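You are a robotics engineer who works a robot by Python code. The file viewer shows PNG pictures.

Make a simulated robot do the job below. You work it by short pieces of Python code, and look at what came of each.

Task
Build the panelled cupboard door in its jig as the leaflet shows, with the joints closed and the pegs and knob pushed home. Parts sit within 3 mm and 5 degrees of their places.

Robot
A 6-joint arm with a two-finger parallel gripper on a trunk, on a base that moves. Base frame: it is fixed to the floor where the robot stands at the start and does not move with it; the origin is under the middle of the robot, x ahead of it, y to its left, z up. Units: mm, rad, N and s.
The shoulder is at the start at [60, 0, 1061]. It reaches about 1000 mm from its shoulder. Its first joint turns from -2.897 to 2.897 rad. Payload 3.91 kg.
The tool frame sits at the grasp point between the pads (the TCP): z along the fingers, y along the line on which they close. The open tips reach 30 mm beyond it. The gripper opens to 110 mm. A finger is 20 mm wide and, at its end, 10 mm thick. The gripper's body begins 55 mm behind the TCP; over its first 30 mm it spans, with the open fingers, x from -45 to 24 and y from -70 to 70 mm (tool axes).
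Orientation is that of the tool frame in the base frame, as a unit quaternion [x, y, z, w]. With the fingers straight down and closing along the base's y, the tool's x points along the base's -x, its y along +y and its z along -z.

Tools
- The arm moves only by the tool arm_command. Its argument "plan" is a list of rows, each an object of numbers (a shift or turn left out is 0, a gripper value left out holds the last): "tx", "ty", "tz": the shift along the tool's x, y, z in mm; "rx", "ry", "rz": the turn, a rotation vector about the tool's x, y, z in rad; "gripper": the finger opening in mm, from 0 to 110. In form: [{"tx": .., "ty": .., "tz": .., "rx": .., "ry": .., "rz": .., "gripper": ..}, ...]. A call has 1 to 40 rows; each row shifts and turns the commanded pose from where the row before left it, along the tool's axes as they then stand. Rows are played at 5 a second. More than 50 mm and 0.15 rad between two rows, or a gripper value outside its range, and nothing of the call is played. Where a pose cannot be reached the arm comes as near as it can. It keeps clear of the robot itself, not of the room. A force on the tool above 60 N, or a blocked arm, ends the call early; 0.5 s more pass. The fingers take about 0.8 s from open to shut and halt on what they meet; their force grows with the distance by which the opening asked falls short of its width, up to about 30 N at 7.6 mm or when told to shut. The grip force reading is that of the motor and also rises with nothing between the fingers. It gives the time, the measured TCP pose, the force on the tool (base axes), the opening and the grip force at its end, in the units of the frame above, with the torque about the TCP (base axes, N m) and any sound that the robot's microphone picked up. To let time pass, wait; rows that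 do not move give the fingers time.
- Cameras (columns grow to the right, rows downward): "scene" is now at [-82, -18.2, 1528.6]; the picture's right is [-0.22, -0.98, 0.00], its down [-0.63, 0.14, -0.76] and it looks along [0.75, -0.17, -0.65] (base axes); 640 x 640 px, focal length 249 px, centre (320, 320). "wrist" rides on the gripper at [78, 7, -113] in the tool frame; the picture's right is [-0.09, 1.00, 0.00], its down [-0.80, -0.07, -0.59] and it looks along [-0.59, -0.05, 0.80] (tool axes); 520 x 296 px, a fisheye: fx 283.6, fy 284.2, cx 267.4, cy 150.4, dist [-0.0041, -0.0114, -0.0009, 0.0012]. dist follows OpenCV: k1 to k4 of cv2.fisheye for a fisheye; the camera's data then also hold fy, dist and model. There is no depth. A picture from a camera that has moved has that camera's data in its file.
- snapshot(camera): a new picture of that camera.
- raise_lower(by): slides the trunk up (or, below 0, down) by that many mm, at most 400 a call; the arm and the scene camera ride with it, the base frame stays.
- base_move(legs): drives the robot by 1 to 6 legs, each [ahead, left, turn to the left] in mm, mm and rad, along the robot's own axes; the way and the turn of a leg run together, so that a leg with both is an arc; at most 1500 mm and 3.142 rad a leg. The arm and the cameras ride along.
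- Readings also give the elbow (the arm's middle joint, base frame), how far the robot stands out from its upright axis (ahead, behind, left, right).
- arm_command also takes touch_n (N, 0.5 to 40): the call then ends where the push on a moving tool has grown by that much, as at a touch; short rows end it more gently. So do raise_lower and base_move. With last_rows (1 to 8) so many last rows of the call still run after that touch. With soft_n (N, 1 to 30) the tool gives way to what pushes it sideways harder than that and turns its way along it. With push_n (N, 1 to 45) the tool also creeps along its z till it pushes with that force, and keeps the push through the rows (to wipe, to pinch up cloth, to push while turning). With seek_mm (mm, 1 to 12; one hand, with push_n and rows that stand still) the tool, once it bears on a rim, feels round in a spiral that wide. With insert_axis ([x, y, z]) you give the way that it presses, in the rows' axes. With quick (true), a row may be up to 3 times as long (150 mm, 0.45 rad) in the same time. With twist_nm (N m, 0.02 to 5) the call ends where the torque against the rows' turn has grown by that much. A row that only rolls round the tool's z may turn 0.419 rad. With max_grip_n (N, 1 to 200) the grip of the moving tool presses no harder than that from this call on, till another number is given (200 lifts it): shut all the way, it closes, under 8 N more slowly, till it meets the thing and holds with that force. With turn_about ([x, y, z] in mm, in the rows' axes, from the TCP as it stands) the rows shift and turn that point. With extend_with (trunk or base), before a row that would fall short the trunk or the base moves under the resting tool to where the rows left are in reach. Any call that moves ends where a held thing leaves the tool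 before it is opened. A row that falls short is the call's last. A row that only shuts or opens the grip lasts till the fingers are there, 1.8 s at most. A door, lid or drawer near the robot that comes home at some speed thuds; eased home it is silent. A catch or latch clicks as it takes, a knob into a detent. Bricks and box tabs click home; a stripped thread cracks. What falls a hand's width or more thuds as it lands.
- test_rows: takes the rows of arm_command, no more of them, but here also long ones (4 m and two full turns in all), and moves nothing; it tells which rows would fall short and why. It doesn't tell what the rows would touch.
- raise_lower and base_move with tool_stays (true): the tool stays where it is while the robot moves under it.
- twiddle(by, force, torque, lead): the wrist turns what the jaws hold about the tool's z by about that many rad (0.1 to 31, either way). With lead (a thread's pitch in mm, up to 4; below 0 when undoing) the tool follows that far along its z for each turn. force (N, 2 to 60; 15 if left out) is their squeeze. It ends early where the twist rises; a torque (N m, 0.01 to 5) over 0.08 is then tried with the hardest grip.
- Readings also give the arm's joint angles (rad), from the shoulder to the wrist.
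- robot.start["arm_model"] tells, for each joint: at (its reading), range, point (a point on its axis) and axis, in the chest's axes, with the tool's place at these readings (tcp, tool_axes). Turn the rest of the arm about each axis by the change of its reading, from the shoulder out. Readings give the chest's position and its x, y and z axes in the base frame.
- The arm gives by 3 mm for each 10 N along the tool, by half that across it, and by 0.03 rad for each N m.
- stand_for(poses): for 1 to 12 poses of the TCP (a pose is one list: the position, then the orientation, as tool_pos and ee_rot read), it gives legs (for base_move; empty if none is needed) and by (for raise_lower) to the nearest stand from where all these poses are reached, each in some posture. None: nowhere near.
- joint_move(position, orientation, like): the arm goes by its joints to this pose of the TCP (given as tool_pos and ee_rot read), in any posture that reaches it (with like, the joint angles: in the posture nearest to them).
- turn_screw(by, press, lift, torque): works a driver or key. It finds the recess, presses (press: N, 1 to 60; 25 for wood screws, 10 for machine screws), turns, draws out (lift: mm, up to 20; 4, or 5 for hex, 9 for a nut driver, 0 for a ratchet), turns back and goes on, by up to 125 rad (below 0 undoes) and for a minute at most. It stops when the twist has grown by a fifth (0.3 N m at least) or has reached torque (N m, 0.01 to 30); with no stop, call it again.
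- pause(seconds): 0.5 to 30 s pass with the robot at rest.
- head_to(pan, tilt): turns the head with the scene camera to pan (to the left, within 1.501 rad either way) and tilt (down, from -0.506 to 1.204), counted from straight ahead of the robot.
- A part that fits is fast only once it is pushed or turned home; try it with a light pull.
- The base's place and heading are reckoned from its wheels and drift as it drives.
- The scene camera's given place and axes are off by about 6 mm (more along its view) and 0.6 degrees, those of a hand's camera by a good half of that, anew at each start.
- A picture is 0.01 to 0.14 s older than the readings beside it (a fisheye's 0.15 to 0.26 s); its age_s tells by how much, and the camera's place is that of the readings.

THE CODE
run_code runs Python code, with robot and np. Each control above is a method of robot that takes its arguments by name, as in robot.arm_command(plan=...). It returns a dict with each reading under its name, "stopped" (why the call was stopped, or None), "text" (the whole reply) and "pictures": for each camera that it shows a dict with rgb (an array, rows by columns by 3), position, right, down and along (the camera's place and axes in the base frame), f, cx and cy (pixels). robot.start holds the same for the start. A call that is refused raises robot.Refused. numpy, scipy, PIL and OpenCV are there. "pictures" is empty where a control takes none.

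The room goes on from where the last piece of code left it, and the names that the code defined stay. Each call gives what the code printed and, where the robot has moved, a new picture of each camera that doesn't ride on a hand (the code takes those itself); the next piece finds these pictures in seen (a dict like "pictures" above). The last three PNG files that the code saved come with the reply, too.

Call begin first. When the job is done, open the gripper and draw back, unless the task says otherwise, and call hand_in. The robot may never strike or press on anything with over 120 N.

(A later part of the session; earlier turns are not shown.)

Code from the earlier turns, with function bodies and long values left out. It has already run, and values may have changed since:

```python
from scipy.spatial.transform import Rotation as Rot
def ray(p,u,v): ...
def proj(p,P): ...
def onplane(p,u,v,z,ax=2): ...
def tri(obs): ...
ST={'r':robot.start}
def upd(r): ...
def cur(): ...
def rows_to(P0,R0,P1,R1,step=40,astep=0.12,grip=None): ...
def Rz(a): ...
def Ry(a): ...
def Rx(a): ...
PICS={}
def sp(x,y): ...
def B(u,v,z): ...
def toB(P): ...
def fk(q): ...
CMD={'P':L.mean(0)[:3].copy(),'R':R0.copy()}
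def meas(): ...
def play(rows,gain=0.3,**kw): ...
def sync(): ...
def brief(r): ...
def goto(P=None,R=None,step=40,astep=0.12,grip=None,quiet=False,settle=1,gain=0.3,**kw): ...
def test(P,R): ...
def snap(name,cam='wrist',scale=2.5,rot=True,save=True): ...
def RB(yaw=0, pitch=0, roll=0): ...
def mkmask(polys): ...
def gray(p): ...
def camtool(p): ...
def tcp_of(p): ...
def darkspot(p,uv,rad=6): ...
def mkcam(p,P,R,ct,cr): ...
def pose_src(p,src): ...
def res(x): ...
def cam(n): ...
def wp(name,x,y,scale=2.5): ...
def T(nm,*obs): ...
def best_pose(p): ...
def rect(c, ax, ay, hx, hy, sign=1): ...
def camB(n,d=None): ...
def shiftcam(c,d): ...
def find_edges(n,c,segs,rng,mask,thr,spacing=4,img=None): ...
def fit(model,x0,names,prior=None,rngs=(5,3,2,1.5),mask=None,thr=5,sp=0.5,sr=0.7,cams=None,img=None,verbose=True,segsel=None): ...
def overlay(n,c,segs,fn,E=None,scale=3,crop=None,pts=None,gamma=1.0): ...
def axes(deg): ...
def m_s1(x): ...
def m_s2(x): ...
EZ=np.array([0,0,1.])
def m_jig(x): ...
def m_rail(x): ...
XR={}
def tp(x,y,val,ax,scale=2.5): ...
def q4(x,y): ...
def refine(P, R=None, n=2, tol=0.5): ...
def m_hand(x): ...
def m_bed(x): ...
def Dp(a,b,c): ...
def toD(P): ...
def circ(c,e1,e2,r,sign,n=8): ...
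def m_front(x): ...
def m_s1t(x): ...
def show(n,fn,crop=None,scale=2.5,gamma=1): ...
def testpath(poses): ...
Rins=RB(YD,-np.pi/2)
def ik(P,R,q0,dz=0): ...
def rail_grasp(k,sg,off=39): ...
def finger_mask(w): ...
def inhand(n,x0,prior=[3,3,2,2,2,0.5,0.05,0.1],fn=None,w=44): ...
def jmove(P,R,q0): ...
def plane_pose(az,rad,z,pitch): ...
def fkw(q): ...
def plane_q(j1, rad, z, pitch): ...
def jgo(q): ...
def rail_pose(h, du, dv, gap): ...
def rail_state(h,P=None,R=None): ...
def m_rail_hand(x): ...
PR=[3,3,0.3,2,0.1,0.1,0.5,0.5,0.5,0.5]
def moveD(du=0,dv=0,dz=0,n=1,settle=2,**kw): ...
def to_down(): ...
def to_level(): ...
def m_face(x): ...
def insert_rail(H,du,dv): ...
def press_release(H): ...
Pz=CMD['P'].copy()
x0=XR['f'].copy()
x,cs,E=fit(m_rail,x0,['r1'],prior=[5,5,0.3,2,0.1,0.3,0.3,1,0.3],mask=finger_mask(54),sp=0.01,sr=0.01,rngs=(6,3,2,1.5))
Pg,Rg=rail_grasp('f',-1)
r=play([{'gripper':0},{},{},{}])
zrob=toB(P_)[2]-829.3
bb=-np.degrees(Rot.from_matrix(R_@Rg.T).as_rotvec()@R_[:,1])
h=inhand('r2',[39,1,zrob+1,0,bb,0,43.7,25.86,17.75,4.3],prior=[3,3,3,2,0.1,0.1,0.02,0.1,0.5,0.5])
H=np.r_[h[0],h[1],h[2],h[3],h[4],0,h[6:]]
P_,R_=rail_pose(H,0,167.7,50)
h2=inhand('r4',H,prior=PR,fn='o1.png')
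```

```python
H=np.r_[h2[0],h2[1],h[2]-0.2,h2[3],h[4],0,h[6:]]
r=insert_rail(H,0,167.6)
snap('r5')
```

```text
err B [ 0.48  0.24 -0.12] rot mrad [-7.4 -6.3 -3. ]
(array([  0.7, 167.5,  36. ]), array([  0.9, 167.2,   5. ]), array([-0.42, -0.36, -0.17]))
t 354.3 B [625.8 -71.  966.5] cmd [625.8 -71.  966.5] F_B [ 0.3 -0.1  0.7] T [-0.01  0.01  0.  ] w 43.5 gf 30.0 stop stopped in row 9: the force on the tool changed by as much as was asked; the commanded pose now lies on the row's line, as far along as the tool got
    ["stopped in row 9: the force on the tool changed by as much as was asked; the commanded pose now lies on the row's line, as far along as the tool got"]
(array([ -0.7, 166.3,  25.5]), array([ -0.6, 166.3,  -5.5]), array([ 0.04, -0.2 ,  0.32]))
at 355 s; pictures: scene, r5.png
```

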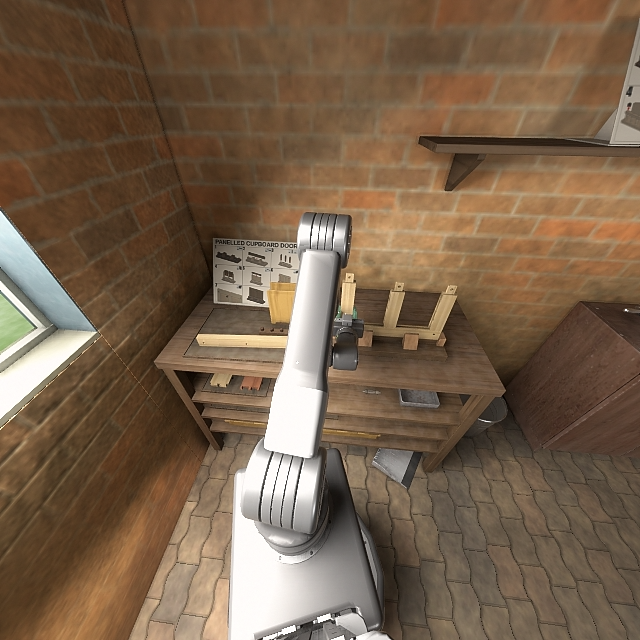

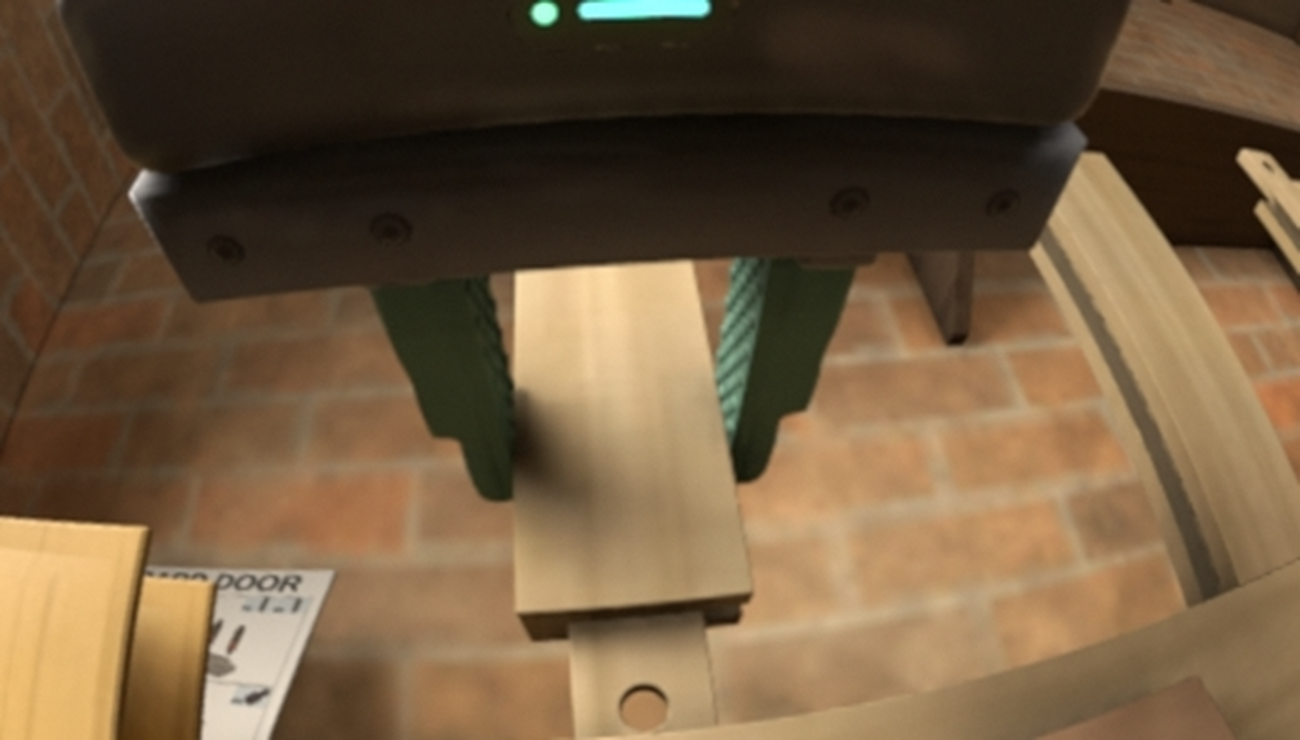

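```python
r=moveD(0,0,1.0); brief(r)
r=moveD(0,1.5,0); brief(r); print(rail_state(H))
r=moveD(0,0,-9,n=9,touch_n=6); brief(r); print(rail_state(H))
snap('r5')
```

```text
t 355.4 B [625.9 -69.9 967. ] cmd [625.8 -71.  967.5] F_B [ 1.  -0.8 -1.6] T [-0.03 -0.05  0.  ] w 43.5 gf 30.2 stop None
    ['meanF_B [ 0.63 -0.03 -1.12]']
t 356.1 B [625.1 -69.9 965.9] cmd [625.8 -69.5 967.5] F_B [ 0.7 -0.5 -0.8] T [-0.02 -0.02 -0.05] w 43.5 gf 30.3 stop None
    ['meanF_B [ 0.32  0.27 -1.02]']
(array([ -1.3, 167.6,  25.8]), array([ -1.2, 167.6,  -5.2]), array([-0.04, -0.22,  0.24]))
t 357.8 B [626.4 -68.  964.4] cmd [626.4 -68.  964.4] F_B [ 0.3  0.9 -0.9] T [0.1  0.04 0.04] w 43.5 gf 29.9 stop stopped in row 6: the force on the tool changed by as much as was asked; the commanded pose now lies on the row's line, as far along as the tool got
    ["stopped in row 6: the force on the tool changed by as much as was asked; the commanded pose now lies on the row's line, as far along as the tool got"]
(array([ -0.4, 169.2,  23.8]), array([ -0.2, 169.4,  -7.2]), array([ 0.31, -0.32,  0.56]))
at 358 s; pictures: scene, r5.png
```

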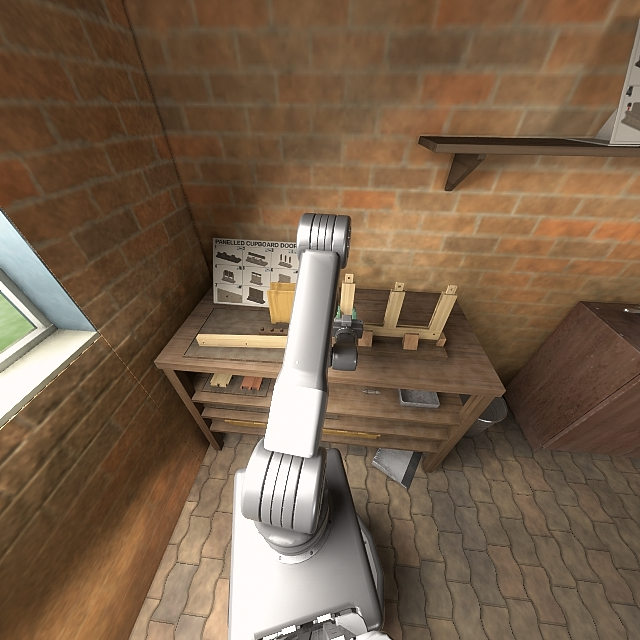

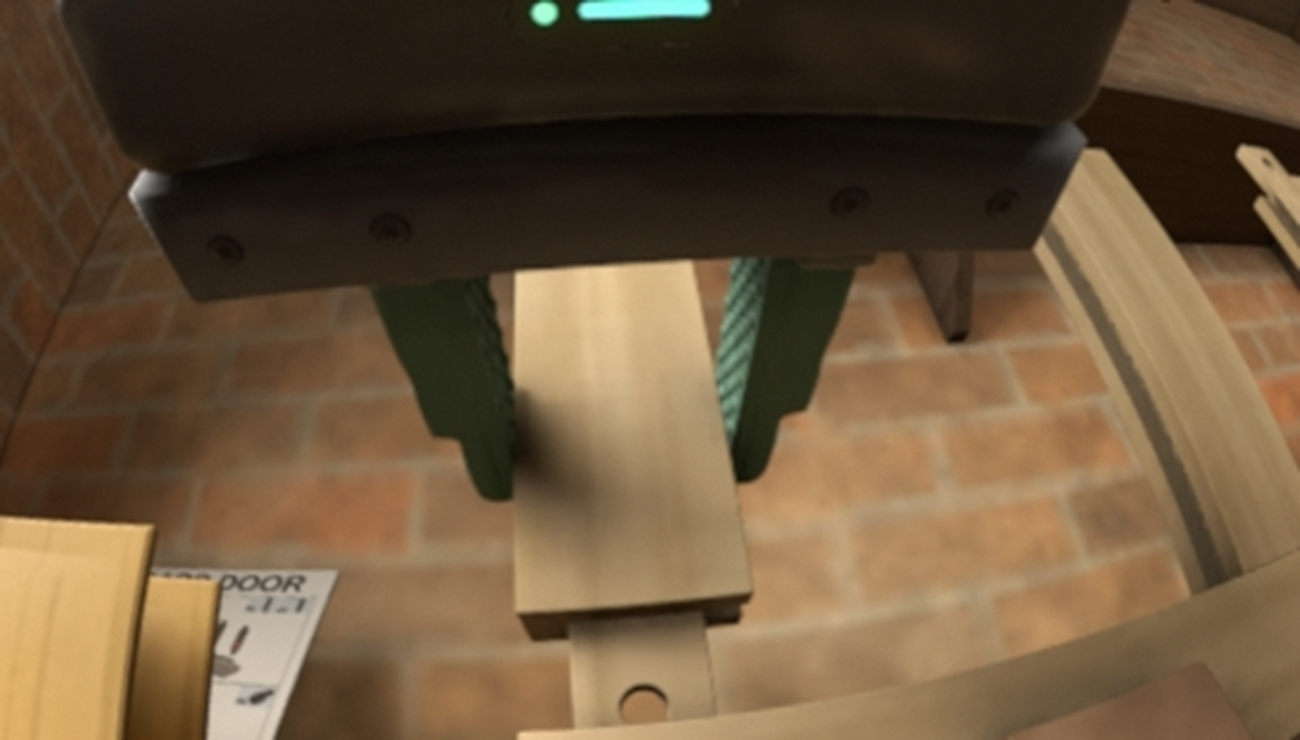

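```python
def m_corner(x):
    xt,ye,a=x; z=H[2]; ex=np.array([1,np.radians(a),0]); ey=np.array([-np.radians(a),1,0]); c=np.array([xt,ye,z])
    return [(c-1*ey,c-40*ey,ex,0),(c-50*ey,c-100*ey,ex,0),(c+0.2*ex,c+1.6*ex,-ey,0)]
print(tp(518,733,H[2],2),tp(517,611,H[2],2),tp(751,595,H[2],2),tp(574,725,H[2]+7.3,2),tp(716,713,H[2]+7.3,2))
show('r5','o1.png',(480,580,800,740),10)
for i in range(4):
    r=moveD(0,0,-1.0); brief(r); print(rail_state(H))
```

```text
[62.87  23.706 10.713] [40.344 23.023 10.713] [ 41.106 -19.508  10.713] [60.928 14.504 18.013] [ 61.138 -11.187  18.013]
t 359.0 B [624.7 -68.5 963.1] cmd [626.4 -68.  963.4] F_B [0.6 1.3 0. ] T [ 0.13 -0.06  0.02] w 43.5 gf 29.4 stop None
    ['meanF_B [ 0.7   1.9  -0.16]']
(array([ -1.5, 168.5,  22.6]), array([ -1.3, 168.5,  -8.4]), array([-0.03, -0.3 ,  0.41]))
t 359.7 B [626.  -68.8 962.2] cmd [626.4 -68.  962.4] F_B [-0.3  1.3 -0.3] T [ 0.15 -0.01  0.04] w 43.5 gf 29.8 stop None
    ['meanF_B [-0.09  1.48 -0.3 ]']
(array([ -1. , 168.4,  21.6]), array([ -0.9, 168.4,  -9.4]), array([ 0.04, -0.2 ,  0.48]))
t 360.4 B [625.1 -68.8 961.7] cmd [626.4 -68.  961.4] F_B [-0.5  0.3 -1. ] T [ 0.    0.02 -0.03] w 43.5 gf 29.9 stop None
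    ['meanF_B [ 0.2   0.36 -0.98]']
(array([ -1.1, 168.3,  21.3]), array([ -1. , 168.2,  -9.7]), array([-0.2 , -0.24,  0.4 ]))
t 361.1 B [624.8 -68.6 960.7] cmd [626.4 -68.  960.4] F_B [ 1.2  0.8 -0.7] T [ 0.11 -0.06  0.03] w 43.5 gf 30.6 stop None
    ['meanF_B [ 0.96  1.56 -0.41]']
(array([ -1.4, 168.4,  19.7]), array([ -1.2, 168.4, -11.3]), array([-0.01, -0.38,  0.56]))
at 361 s; pictures: scene, o1.png
```

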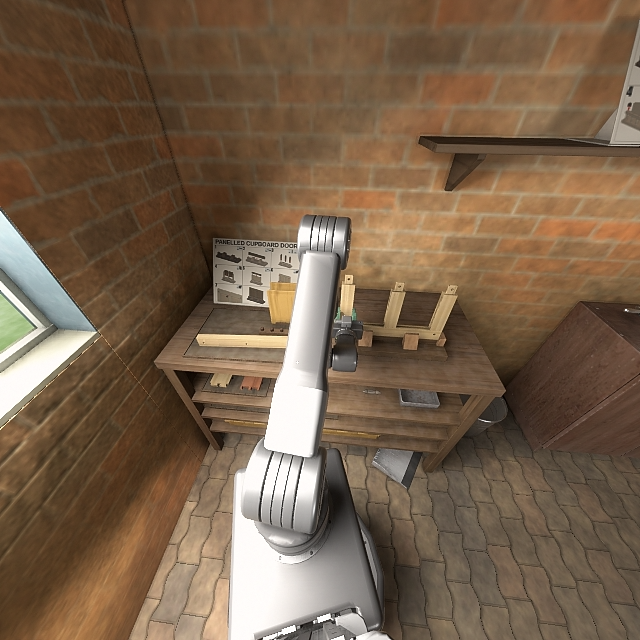

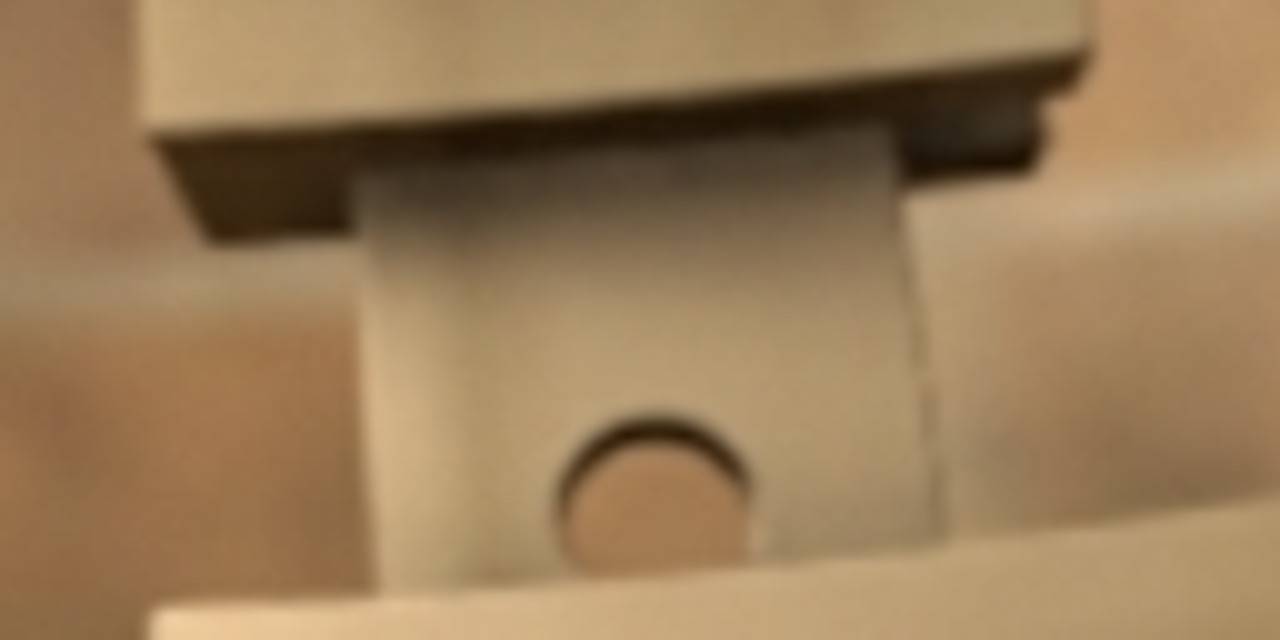

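```python
r=moveD(0,0.7,0); brief(r)
r=moveD(0,0,-9,n=6,touch_n=8); brief(r); print(rail_state(H))
if not r['stopped']:
    r=moveD(0,0,-8.5,n=6,touch_n=8); brief(r); print(rail_state(H))
if not r['stopped']: press_release(H)
```

```text
t 361.8 B [625.  -68.7 960.3] cmd [626.4 -67.3 960.4] F_B [ 0.6  1.5 -1.7] T [0.13 0.01 0.02] w 43.5 gf 29.9 stop None
    ['meanF_B [-0.29  1.98 -1.59]']
t 363.6 B [626.1 -69.1 951. ] cmd [626.4 -67.3 951.4] F_B [-1.   1.4 -0.8] T [0.16 0.03 0.06] w 43.5 gf 29.8 stop None
    ['meanF_B [-0.16  1.81 -0.16]']
(array([ -0.8, 168.3,  10.7]), array([ -0.7, 168.3, -20.3]), array([ 0.04, -0.2 ,  0.48]))
t 365.4 B [624.1 -68.8 943.3] cmd [626.4 -67.3 942.9] F_B [ 0.3  1.8 -1.3] T [ 0.1  -0.06  0.  ] w 43.5 gf 29.4 stop None
    ['meanF_B [ 1.05  0.95 -0.22]']
(array([ -1.7, 168.4,   3. ]), array([ -1.5, 168.4, -28. ]), array([-0.01, -0.38,  0.56]))
[ 0.3  0.2 -0.3] [ -1.4 168.2   1.5]
[-0.7 -1.1  3. ] [ -1.4 168.8   1. ]
[-1.2 -0.1  6. ] [ -1.9 168.9   0.2]
[-3.4  0.8 11. ] [ -1.4 168.7   0.7]
[-1.1 -1.1 13.9] [ -1.6 168.5   0.6]
[-1.8 -1.2 15.6] [ -1.2 169.    0.8]
[-0.6  0.4 19.7] [ -1.  169.3   0.7]
t 371.9 B [626.  -68.5 942.2] cmd [626.4 -67.3 940.7] F_B [-1.2  0.4  2.8] T [ 0.11 -0.03  0.03] w 43.5 gf 30.3 stop None
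    ['meanF_B [-1.47 -0.28  2.57]']
t 373.3 B [626.6 -67.9 941. ] cmd [626.4 -67.3 940.7] F_B [-0.2  0.2 -0.1] T [ 0.03 -0.03  0.03] w 62.5 gf 0.1 stop None
    ['meanF_B [-0.4  -0.05  0.71]']
t 374.6 B [566.1 -67.2 952.5] cmd [566.4 -67.9 950.7] F_B [ 0.9 -0.1 -0.8] T [ 0.01 -0.02  0.  ] w 62.5 gf 0.0 stop None
    ['meanF_B [-0.38  0.57  0.3 ]']
at 377 s; pictures: scene, r6.png, r8.png
```

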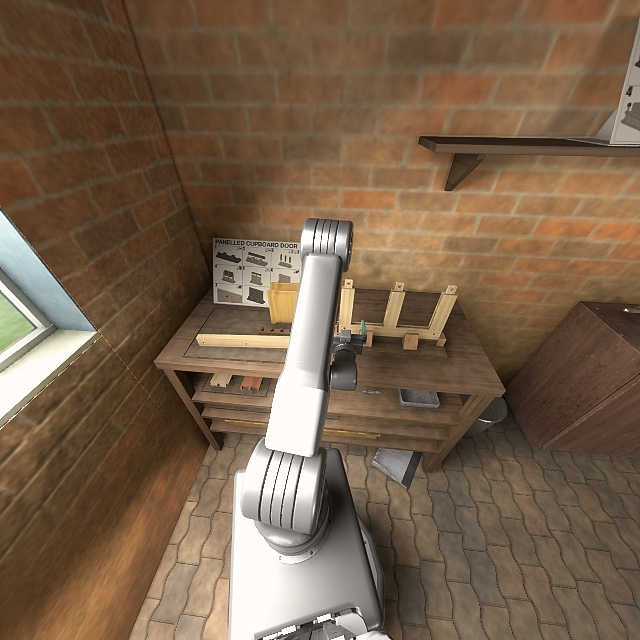

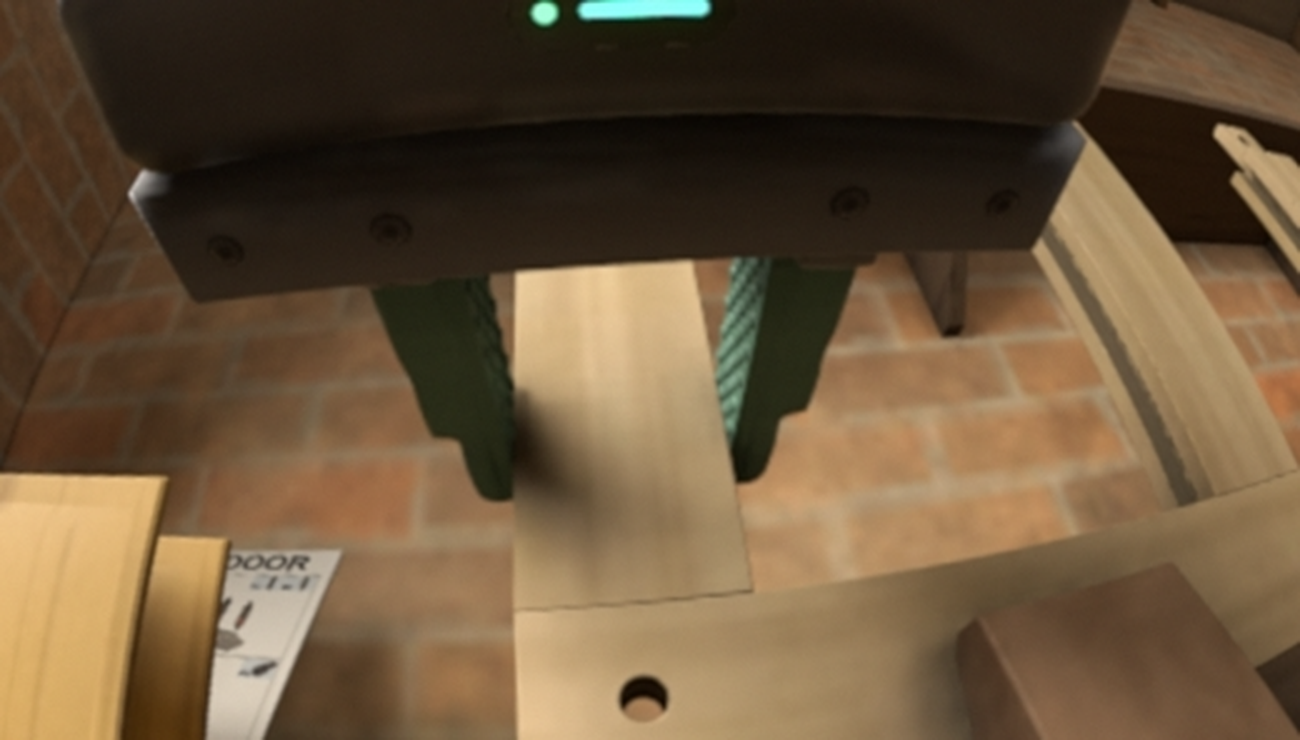

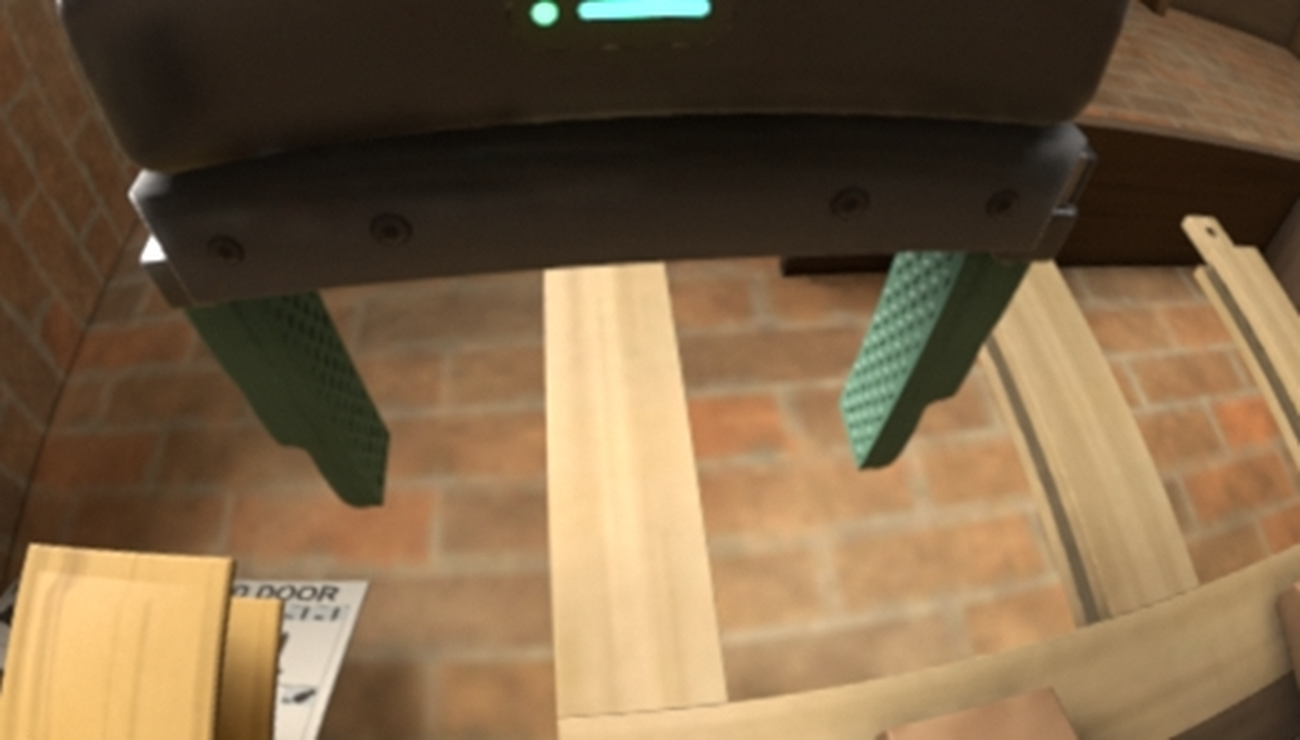

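```python
r=moveD(-10,0,70,n=3)
goto(B(600,60,1020),RB(0.15,-np.pi/2+0.35),quiet=True); snap('p1',save=False)
goto(B(620,180,1000),RB(0,-np.pi/2+0.35)); snap('p2')
print(ST['r']['joint angles'])
goto(B(560,0,1100),Rins,quiet=True)
to_down()
goto(B(620,180,1130),RB(0,0),quiet=True); snap('p3',save=False)
goto(B(700,180,1090),RB(-np.pi/2,0),quiet=True); snap('p4')
goto(B(745,180,1070),RB(-np.pi/2,0.1)); snap('p5')
```

```text
t 381.5 B [620.4 179.9 998.4] cmd [620.1 180.  999.5] F_B [0.1 0.1 0.9] T [0.   0.02 0.  ] w 109.4 gf 0.1 stop None
[-0.199, 0.744, 0.0, 1.728, 0.829, -0.686, -0.515]
[ 566.2 -112.9 1169.5] [0.452, 0.251, 0.0, 1.897, -0.037, -0.157, 0.038] None
[ 566.3 -112.5 1170. ] [0.449, 0.286, 0.0, 1.567, 0.003, 0.689, -0.002] None
[ 565.7 -113.1 1169.9] [0.449, 0.513, 0.0, 1.157, 0.0, 1.473, 0.002] None
t 399.0 B [ 743.1  179.7 1069.8] cmd [ 744.4  179.9 1069.9] F_B [-0.3  0.7 -0.5] T [ 0.01 -0.01 -0.01] w 109.4 gf 0.0 stop None
at 399 s; pictures: scene, p2.png, p4.png, p5.png
```

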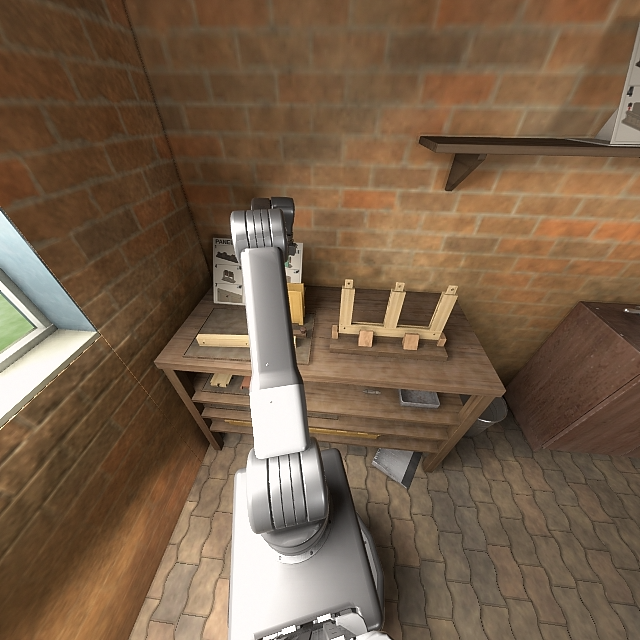

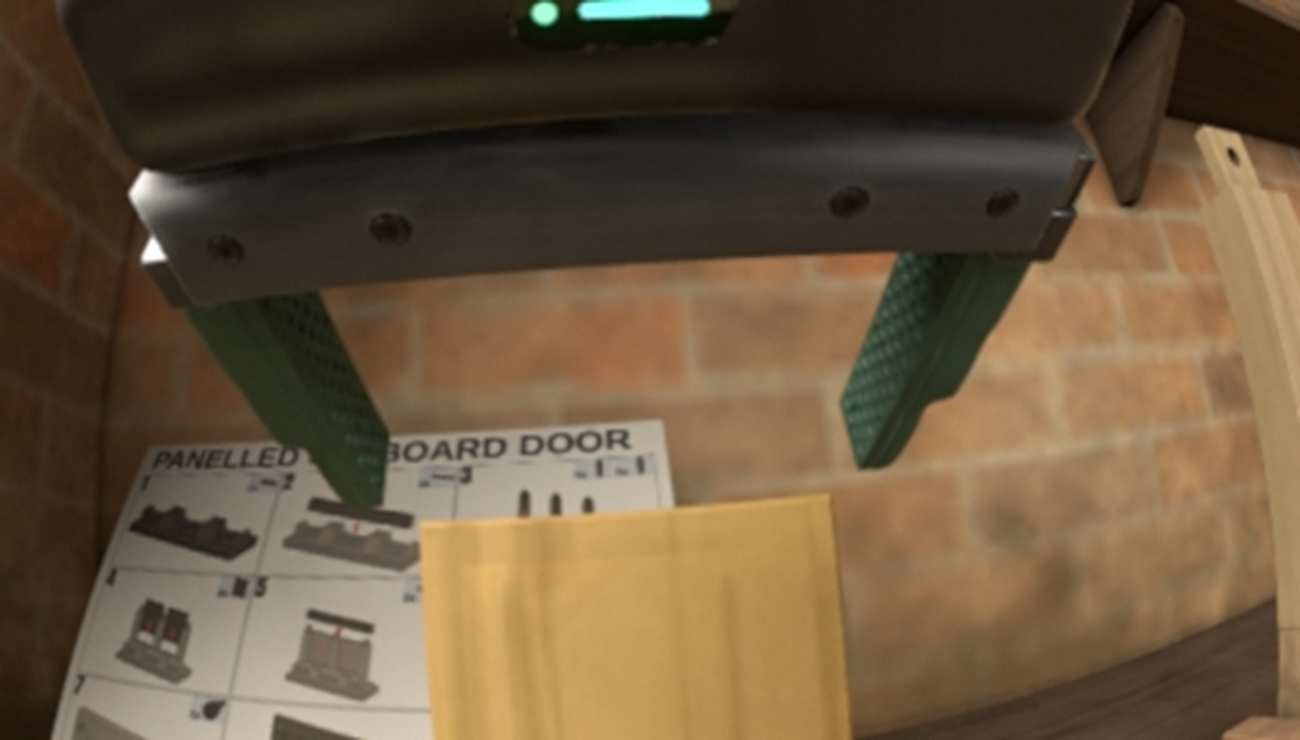

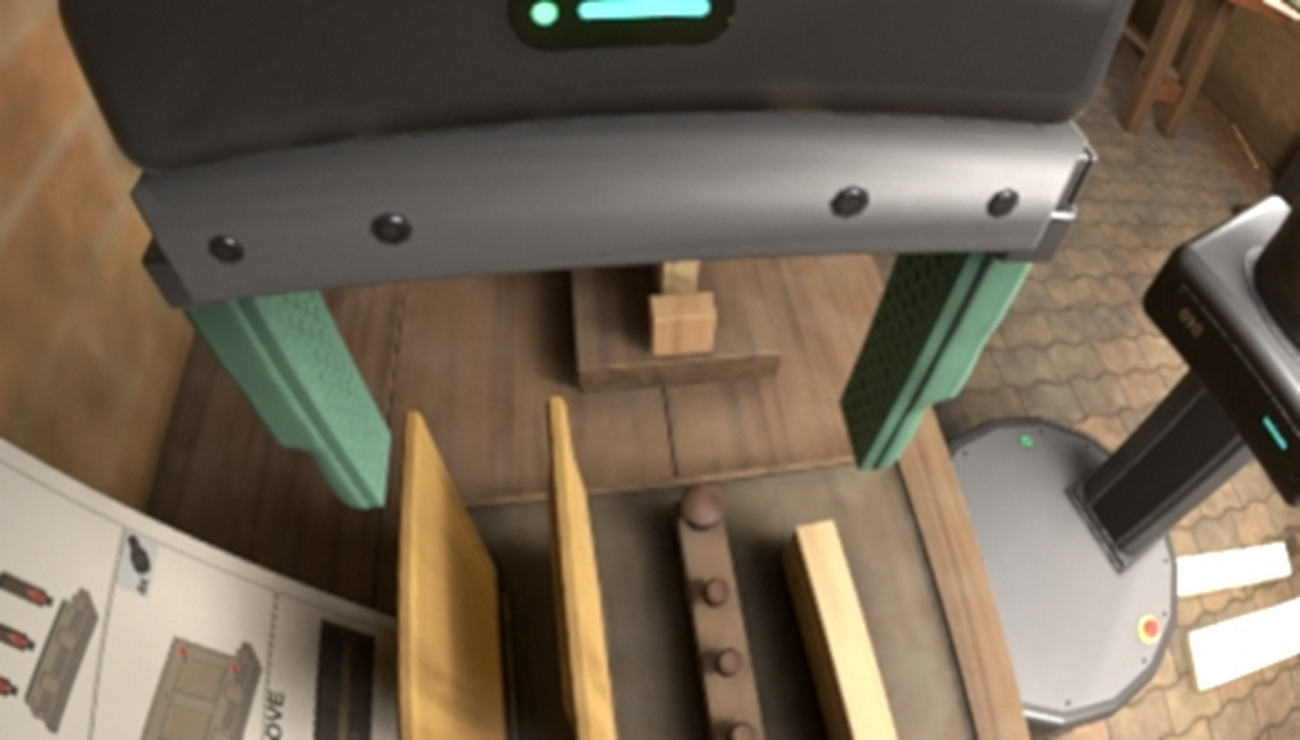

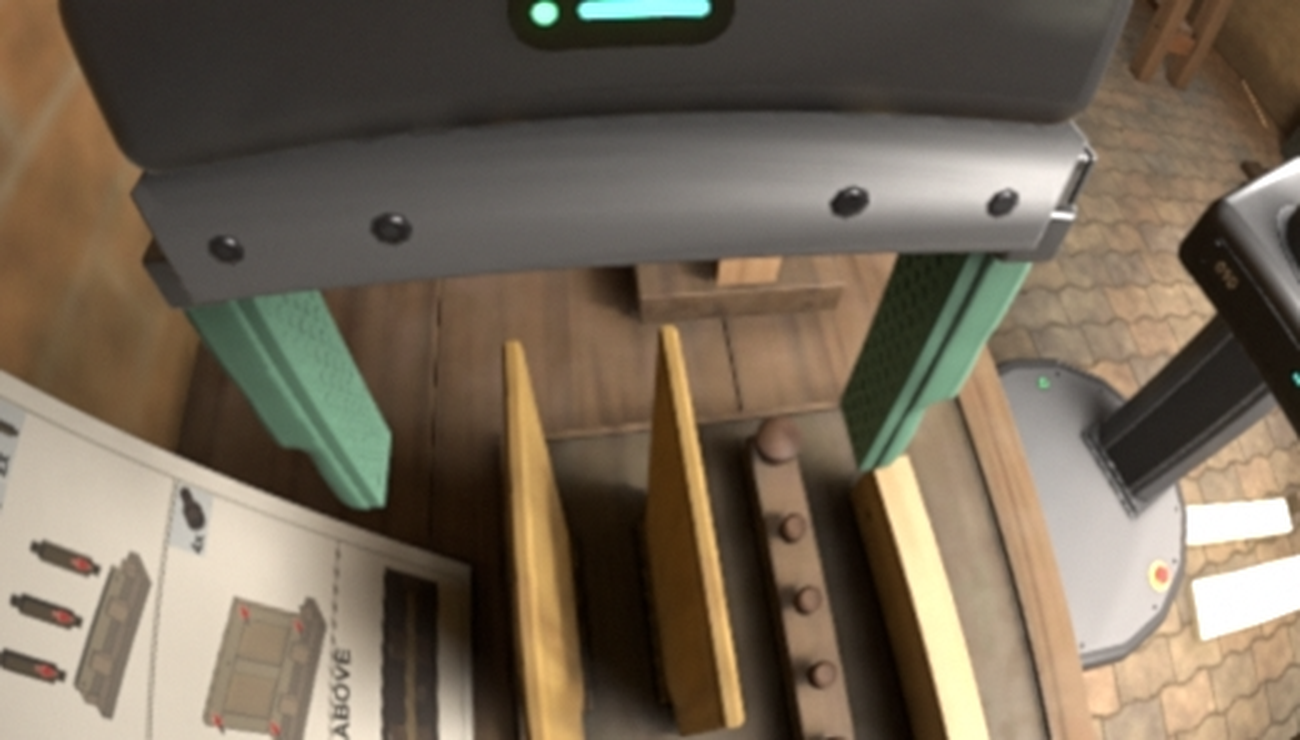

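```python
def panel_pts(x):
    u,v,z,a,lean,W,Ht,t=x; eu,ev=axes(a); dn=-EZ*np.cos(np.radians(lean))-eu*np.sin(np.radians(lean))
    return np.array([u,v,z]),eu,ev,dn
def m_panel(x):
    # segments of the silhouette: 0 top far,1 top near,2 left near,3 left far,4 right near,5 right far,6 top right end,7 top left end,8 bottom near left,9 bottom near right
    c,eu,ev,dn=panel_pts(x); W,Ht,t=x[5:]
    P=lambda i,j,k:c+i*t/2*eu+j*W/2*ev+k*dn
    return [(P(1,1,0),P(1,-1,0),dn-eu,0),(P(-1,1,0),P(-1,-1,0),dn+eu,0),(P(-1,1,0),P(-1,1,Ht),-ev+eu,0),(P(1,1,0),P(1,1,Ht),-ev-eu,0),(P(-1,-1,0),P(-1,-1,Ht),ev+eu,0),(P(1,-1,0),P(1,-1,Ht),ev-eu,0),(P(-1,-1,0),P(1,-1,0),ev,0),(P(-1,1,0),P(1,1,0),-ev,0),(P(-1,1,Ht),P(-1,0.75,Ht),-dn,0),(P(-1,-1,Ht),P(-1,-0.75,Ht),-dn,0)]
def sel_panel(x):
    c,eu,ev,dn=panel_pts(x); W=x[5]
    def f(n,s):
        o=camB(n)['position']-c; cu,cv,cz=o@eu,o@ev,o[2]
        front=cu<-3; back=cu>3; top=cz>0; left=cv>W/2; right=cv<-W/2
        return {0:top!=back,1:top!=front,2:left!=front,3:left!=back,4:right!=front,5:right!=back,6:top!=right,7:top!=left,8:front,9:front}[s]
    C={}
    def g(n,s):
        if (n,s) not in C: C[n,s]=bool(f(n,s))
        return C[n,s]
    return g
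blue=lambda p:(p['rgb'][...,0].astype(float)*0.6+p['rgb'][...,1]*0.4)
xp1=[720,178,980,2.2,0.5,140,173,6]
nm=['p1','p2','p3','p4','p5','b4','j1','s1','r8','k8','c1']
xp1,cs,E=fit(m_panel,xp1,nm,rngs=(4,2.5,1.5),segsel=sel_panel(xp1))
xp2=[776,180,980,2.2,0.5,140,173,6]
nm2=['p3','p4','p5','j1','r8','s2']
xp2,cs2,E2=fit(m_panel,np.r_[xp2[:5],xp1[5:]],nm2,prior=[20,20,1,5,3,0.3,0.3,0.2],rngs=(5,2.5,1.5),segsel=sel_panel(xp2))
overlay('p5',cs['p5'],m_panel(xp1)+m_panel(xp2),'o1.png',np.vstack([E['p5'],E2['p5']]),scale=5,crop=(400,300,850,740))
overlay('p3',cs['p3'],m_panel(xp1)+m_panel(xp2),'o2.png',np.vstack([E['p3'],E2['p3']]),scale=4,crop=(300,250,1000,740))
show('p1','o3.png')
```

```text
x [717.82 177.84 980.64   1.68  -0.01 135.44 172.72   5.61] 
sd [0.24 0.21 0.25 0.08 0.1  0.25 0.68 0.23] n 499 med 0.25 D [1.11 1.36 1.   0.49 0.61 0.6 ]
x [774.58 177.99 980.15   1.73   0.29 135.52 172.71   5.43] 
sd [0.34 0.33 0.42 0.1  0.11 0.28 0.29 0.17] n 207 med 0.33 D [0.35 0.41 0.34 0.31 0.26 0.31]
at 399 s; pictures: o1.png, o2.png, o3.png
```

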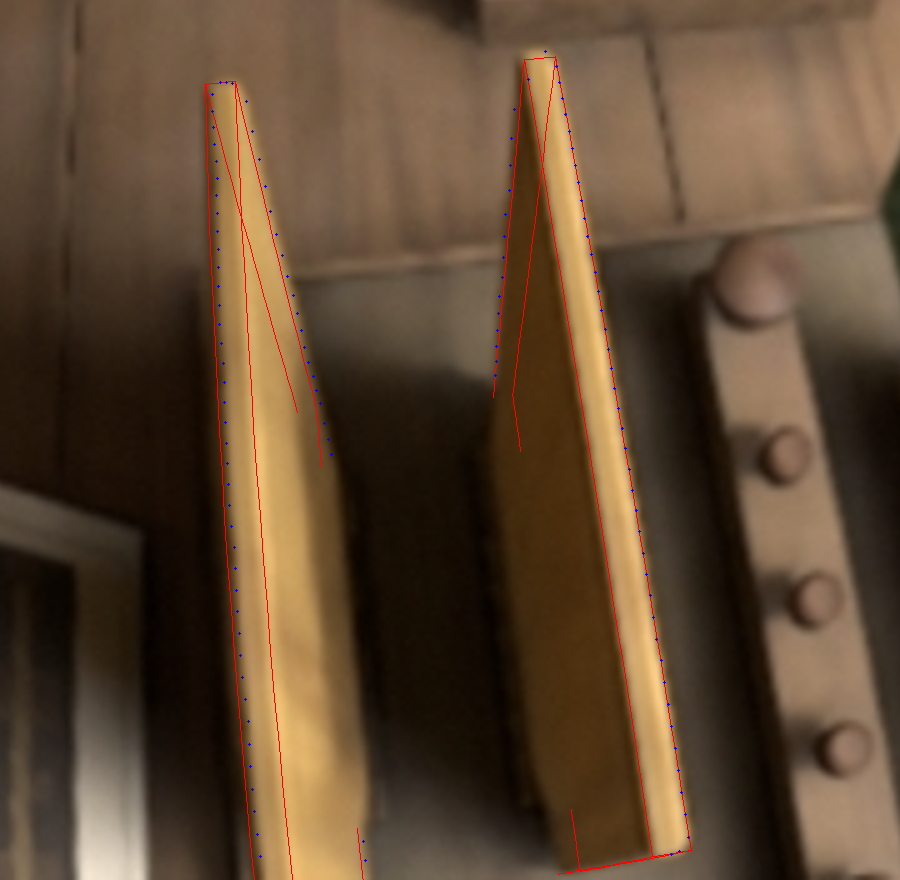

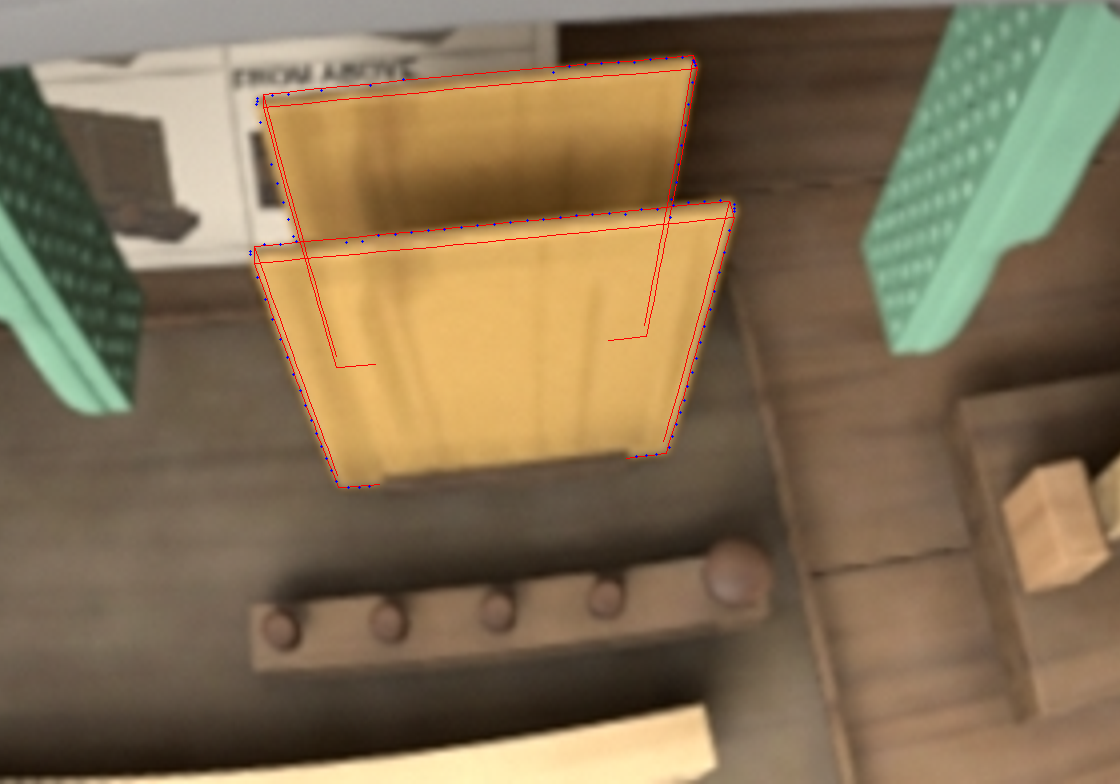

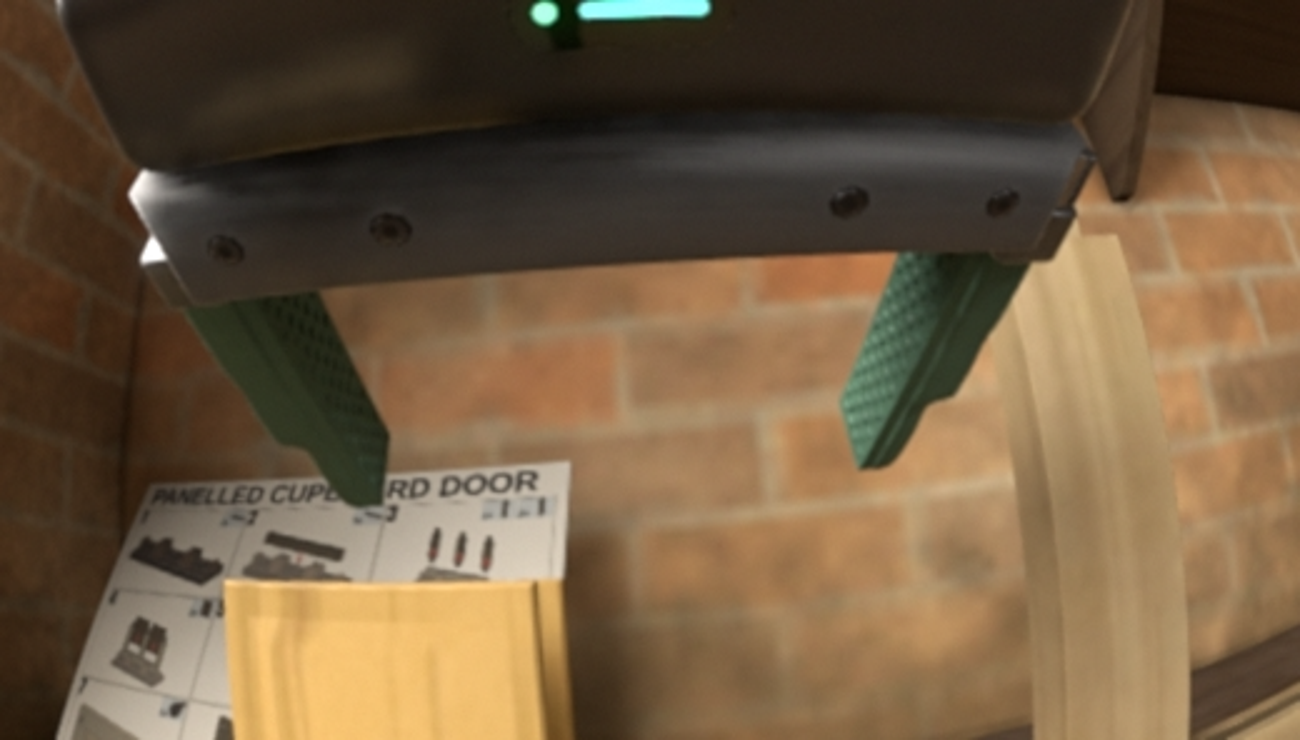

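```python
goto(B(620,150,1150),RB(-np.pi/2,0),quiet=True)
def trunk(by):
    z0=ST['r']['chest position'][2]; r=upd(robot.raise_lower(by=by)); dz=r['chest position'][2]-z0; CMD['P']=CMD['P']+[0,0,dz]; print('trunk',dz,r['stopped']); brief(r)
trunk(60)
goto(B(650,-40,1190),RB(-np.pi/2,0),quiet=True); snap('t1')
goto(B(650,-200,1190),RB(-np.pi/2,0),quiet=True); snap('t2',save=False)
goto(B(650,-360,1190),RB(-np.pi/2,0),quiet=True); snap('t3',save=False)
goto(B(620,-330,1190),RB(0,0),quiet=True); snap('t4',save=False)
goto(B(610,-236,1220),RB(0,0),quiet=True); snap('t5')
goto(B(620,-140,1190),RB(0,0),quiet=True); snap('t6',save=False)
goto(B(540,-140,1130),RB(0,-0.4),quiet=True); snap('t7')
goto(B(540,-330,1130),RB(0,-0.4),quiet=True); snap('t8',save=False)
```

```text
trunk 58.299999999999955 None
t 402.1 B [ 622.3  149.9 1210.7] cmd [ 620.6  149.8 1208.8] F_B [-0.  -0.2  0.2] T [-0.03  0.03  0.01] w 109.4 gf 0.0 stop None
at 420 s; pictures: scene, t1.png, t5.png, t7.png
```

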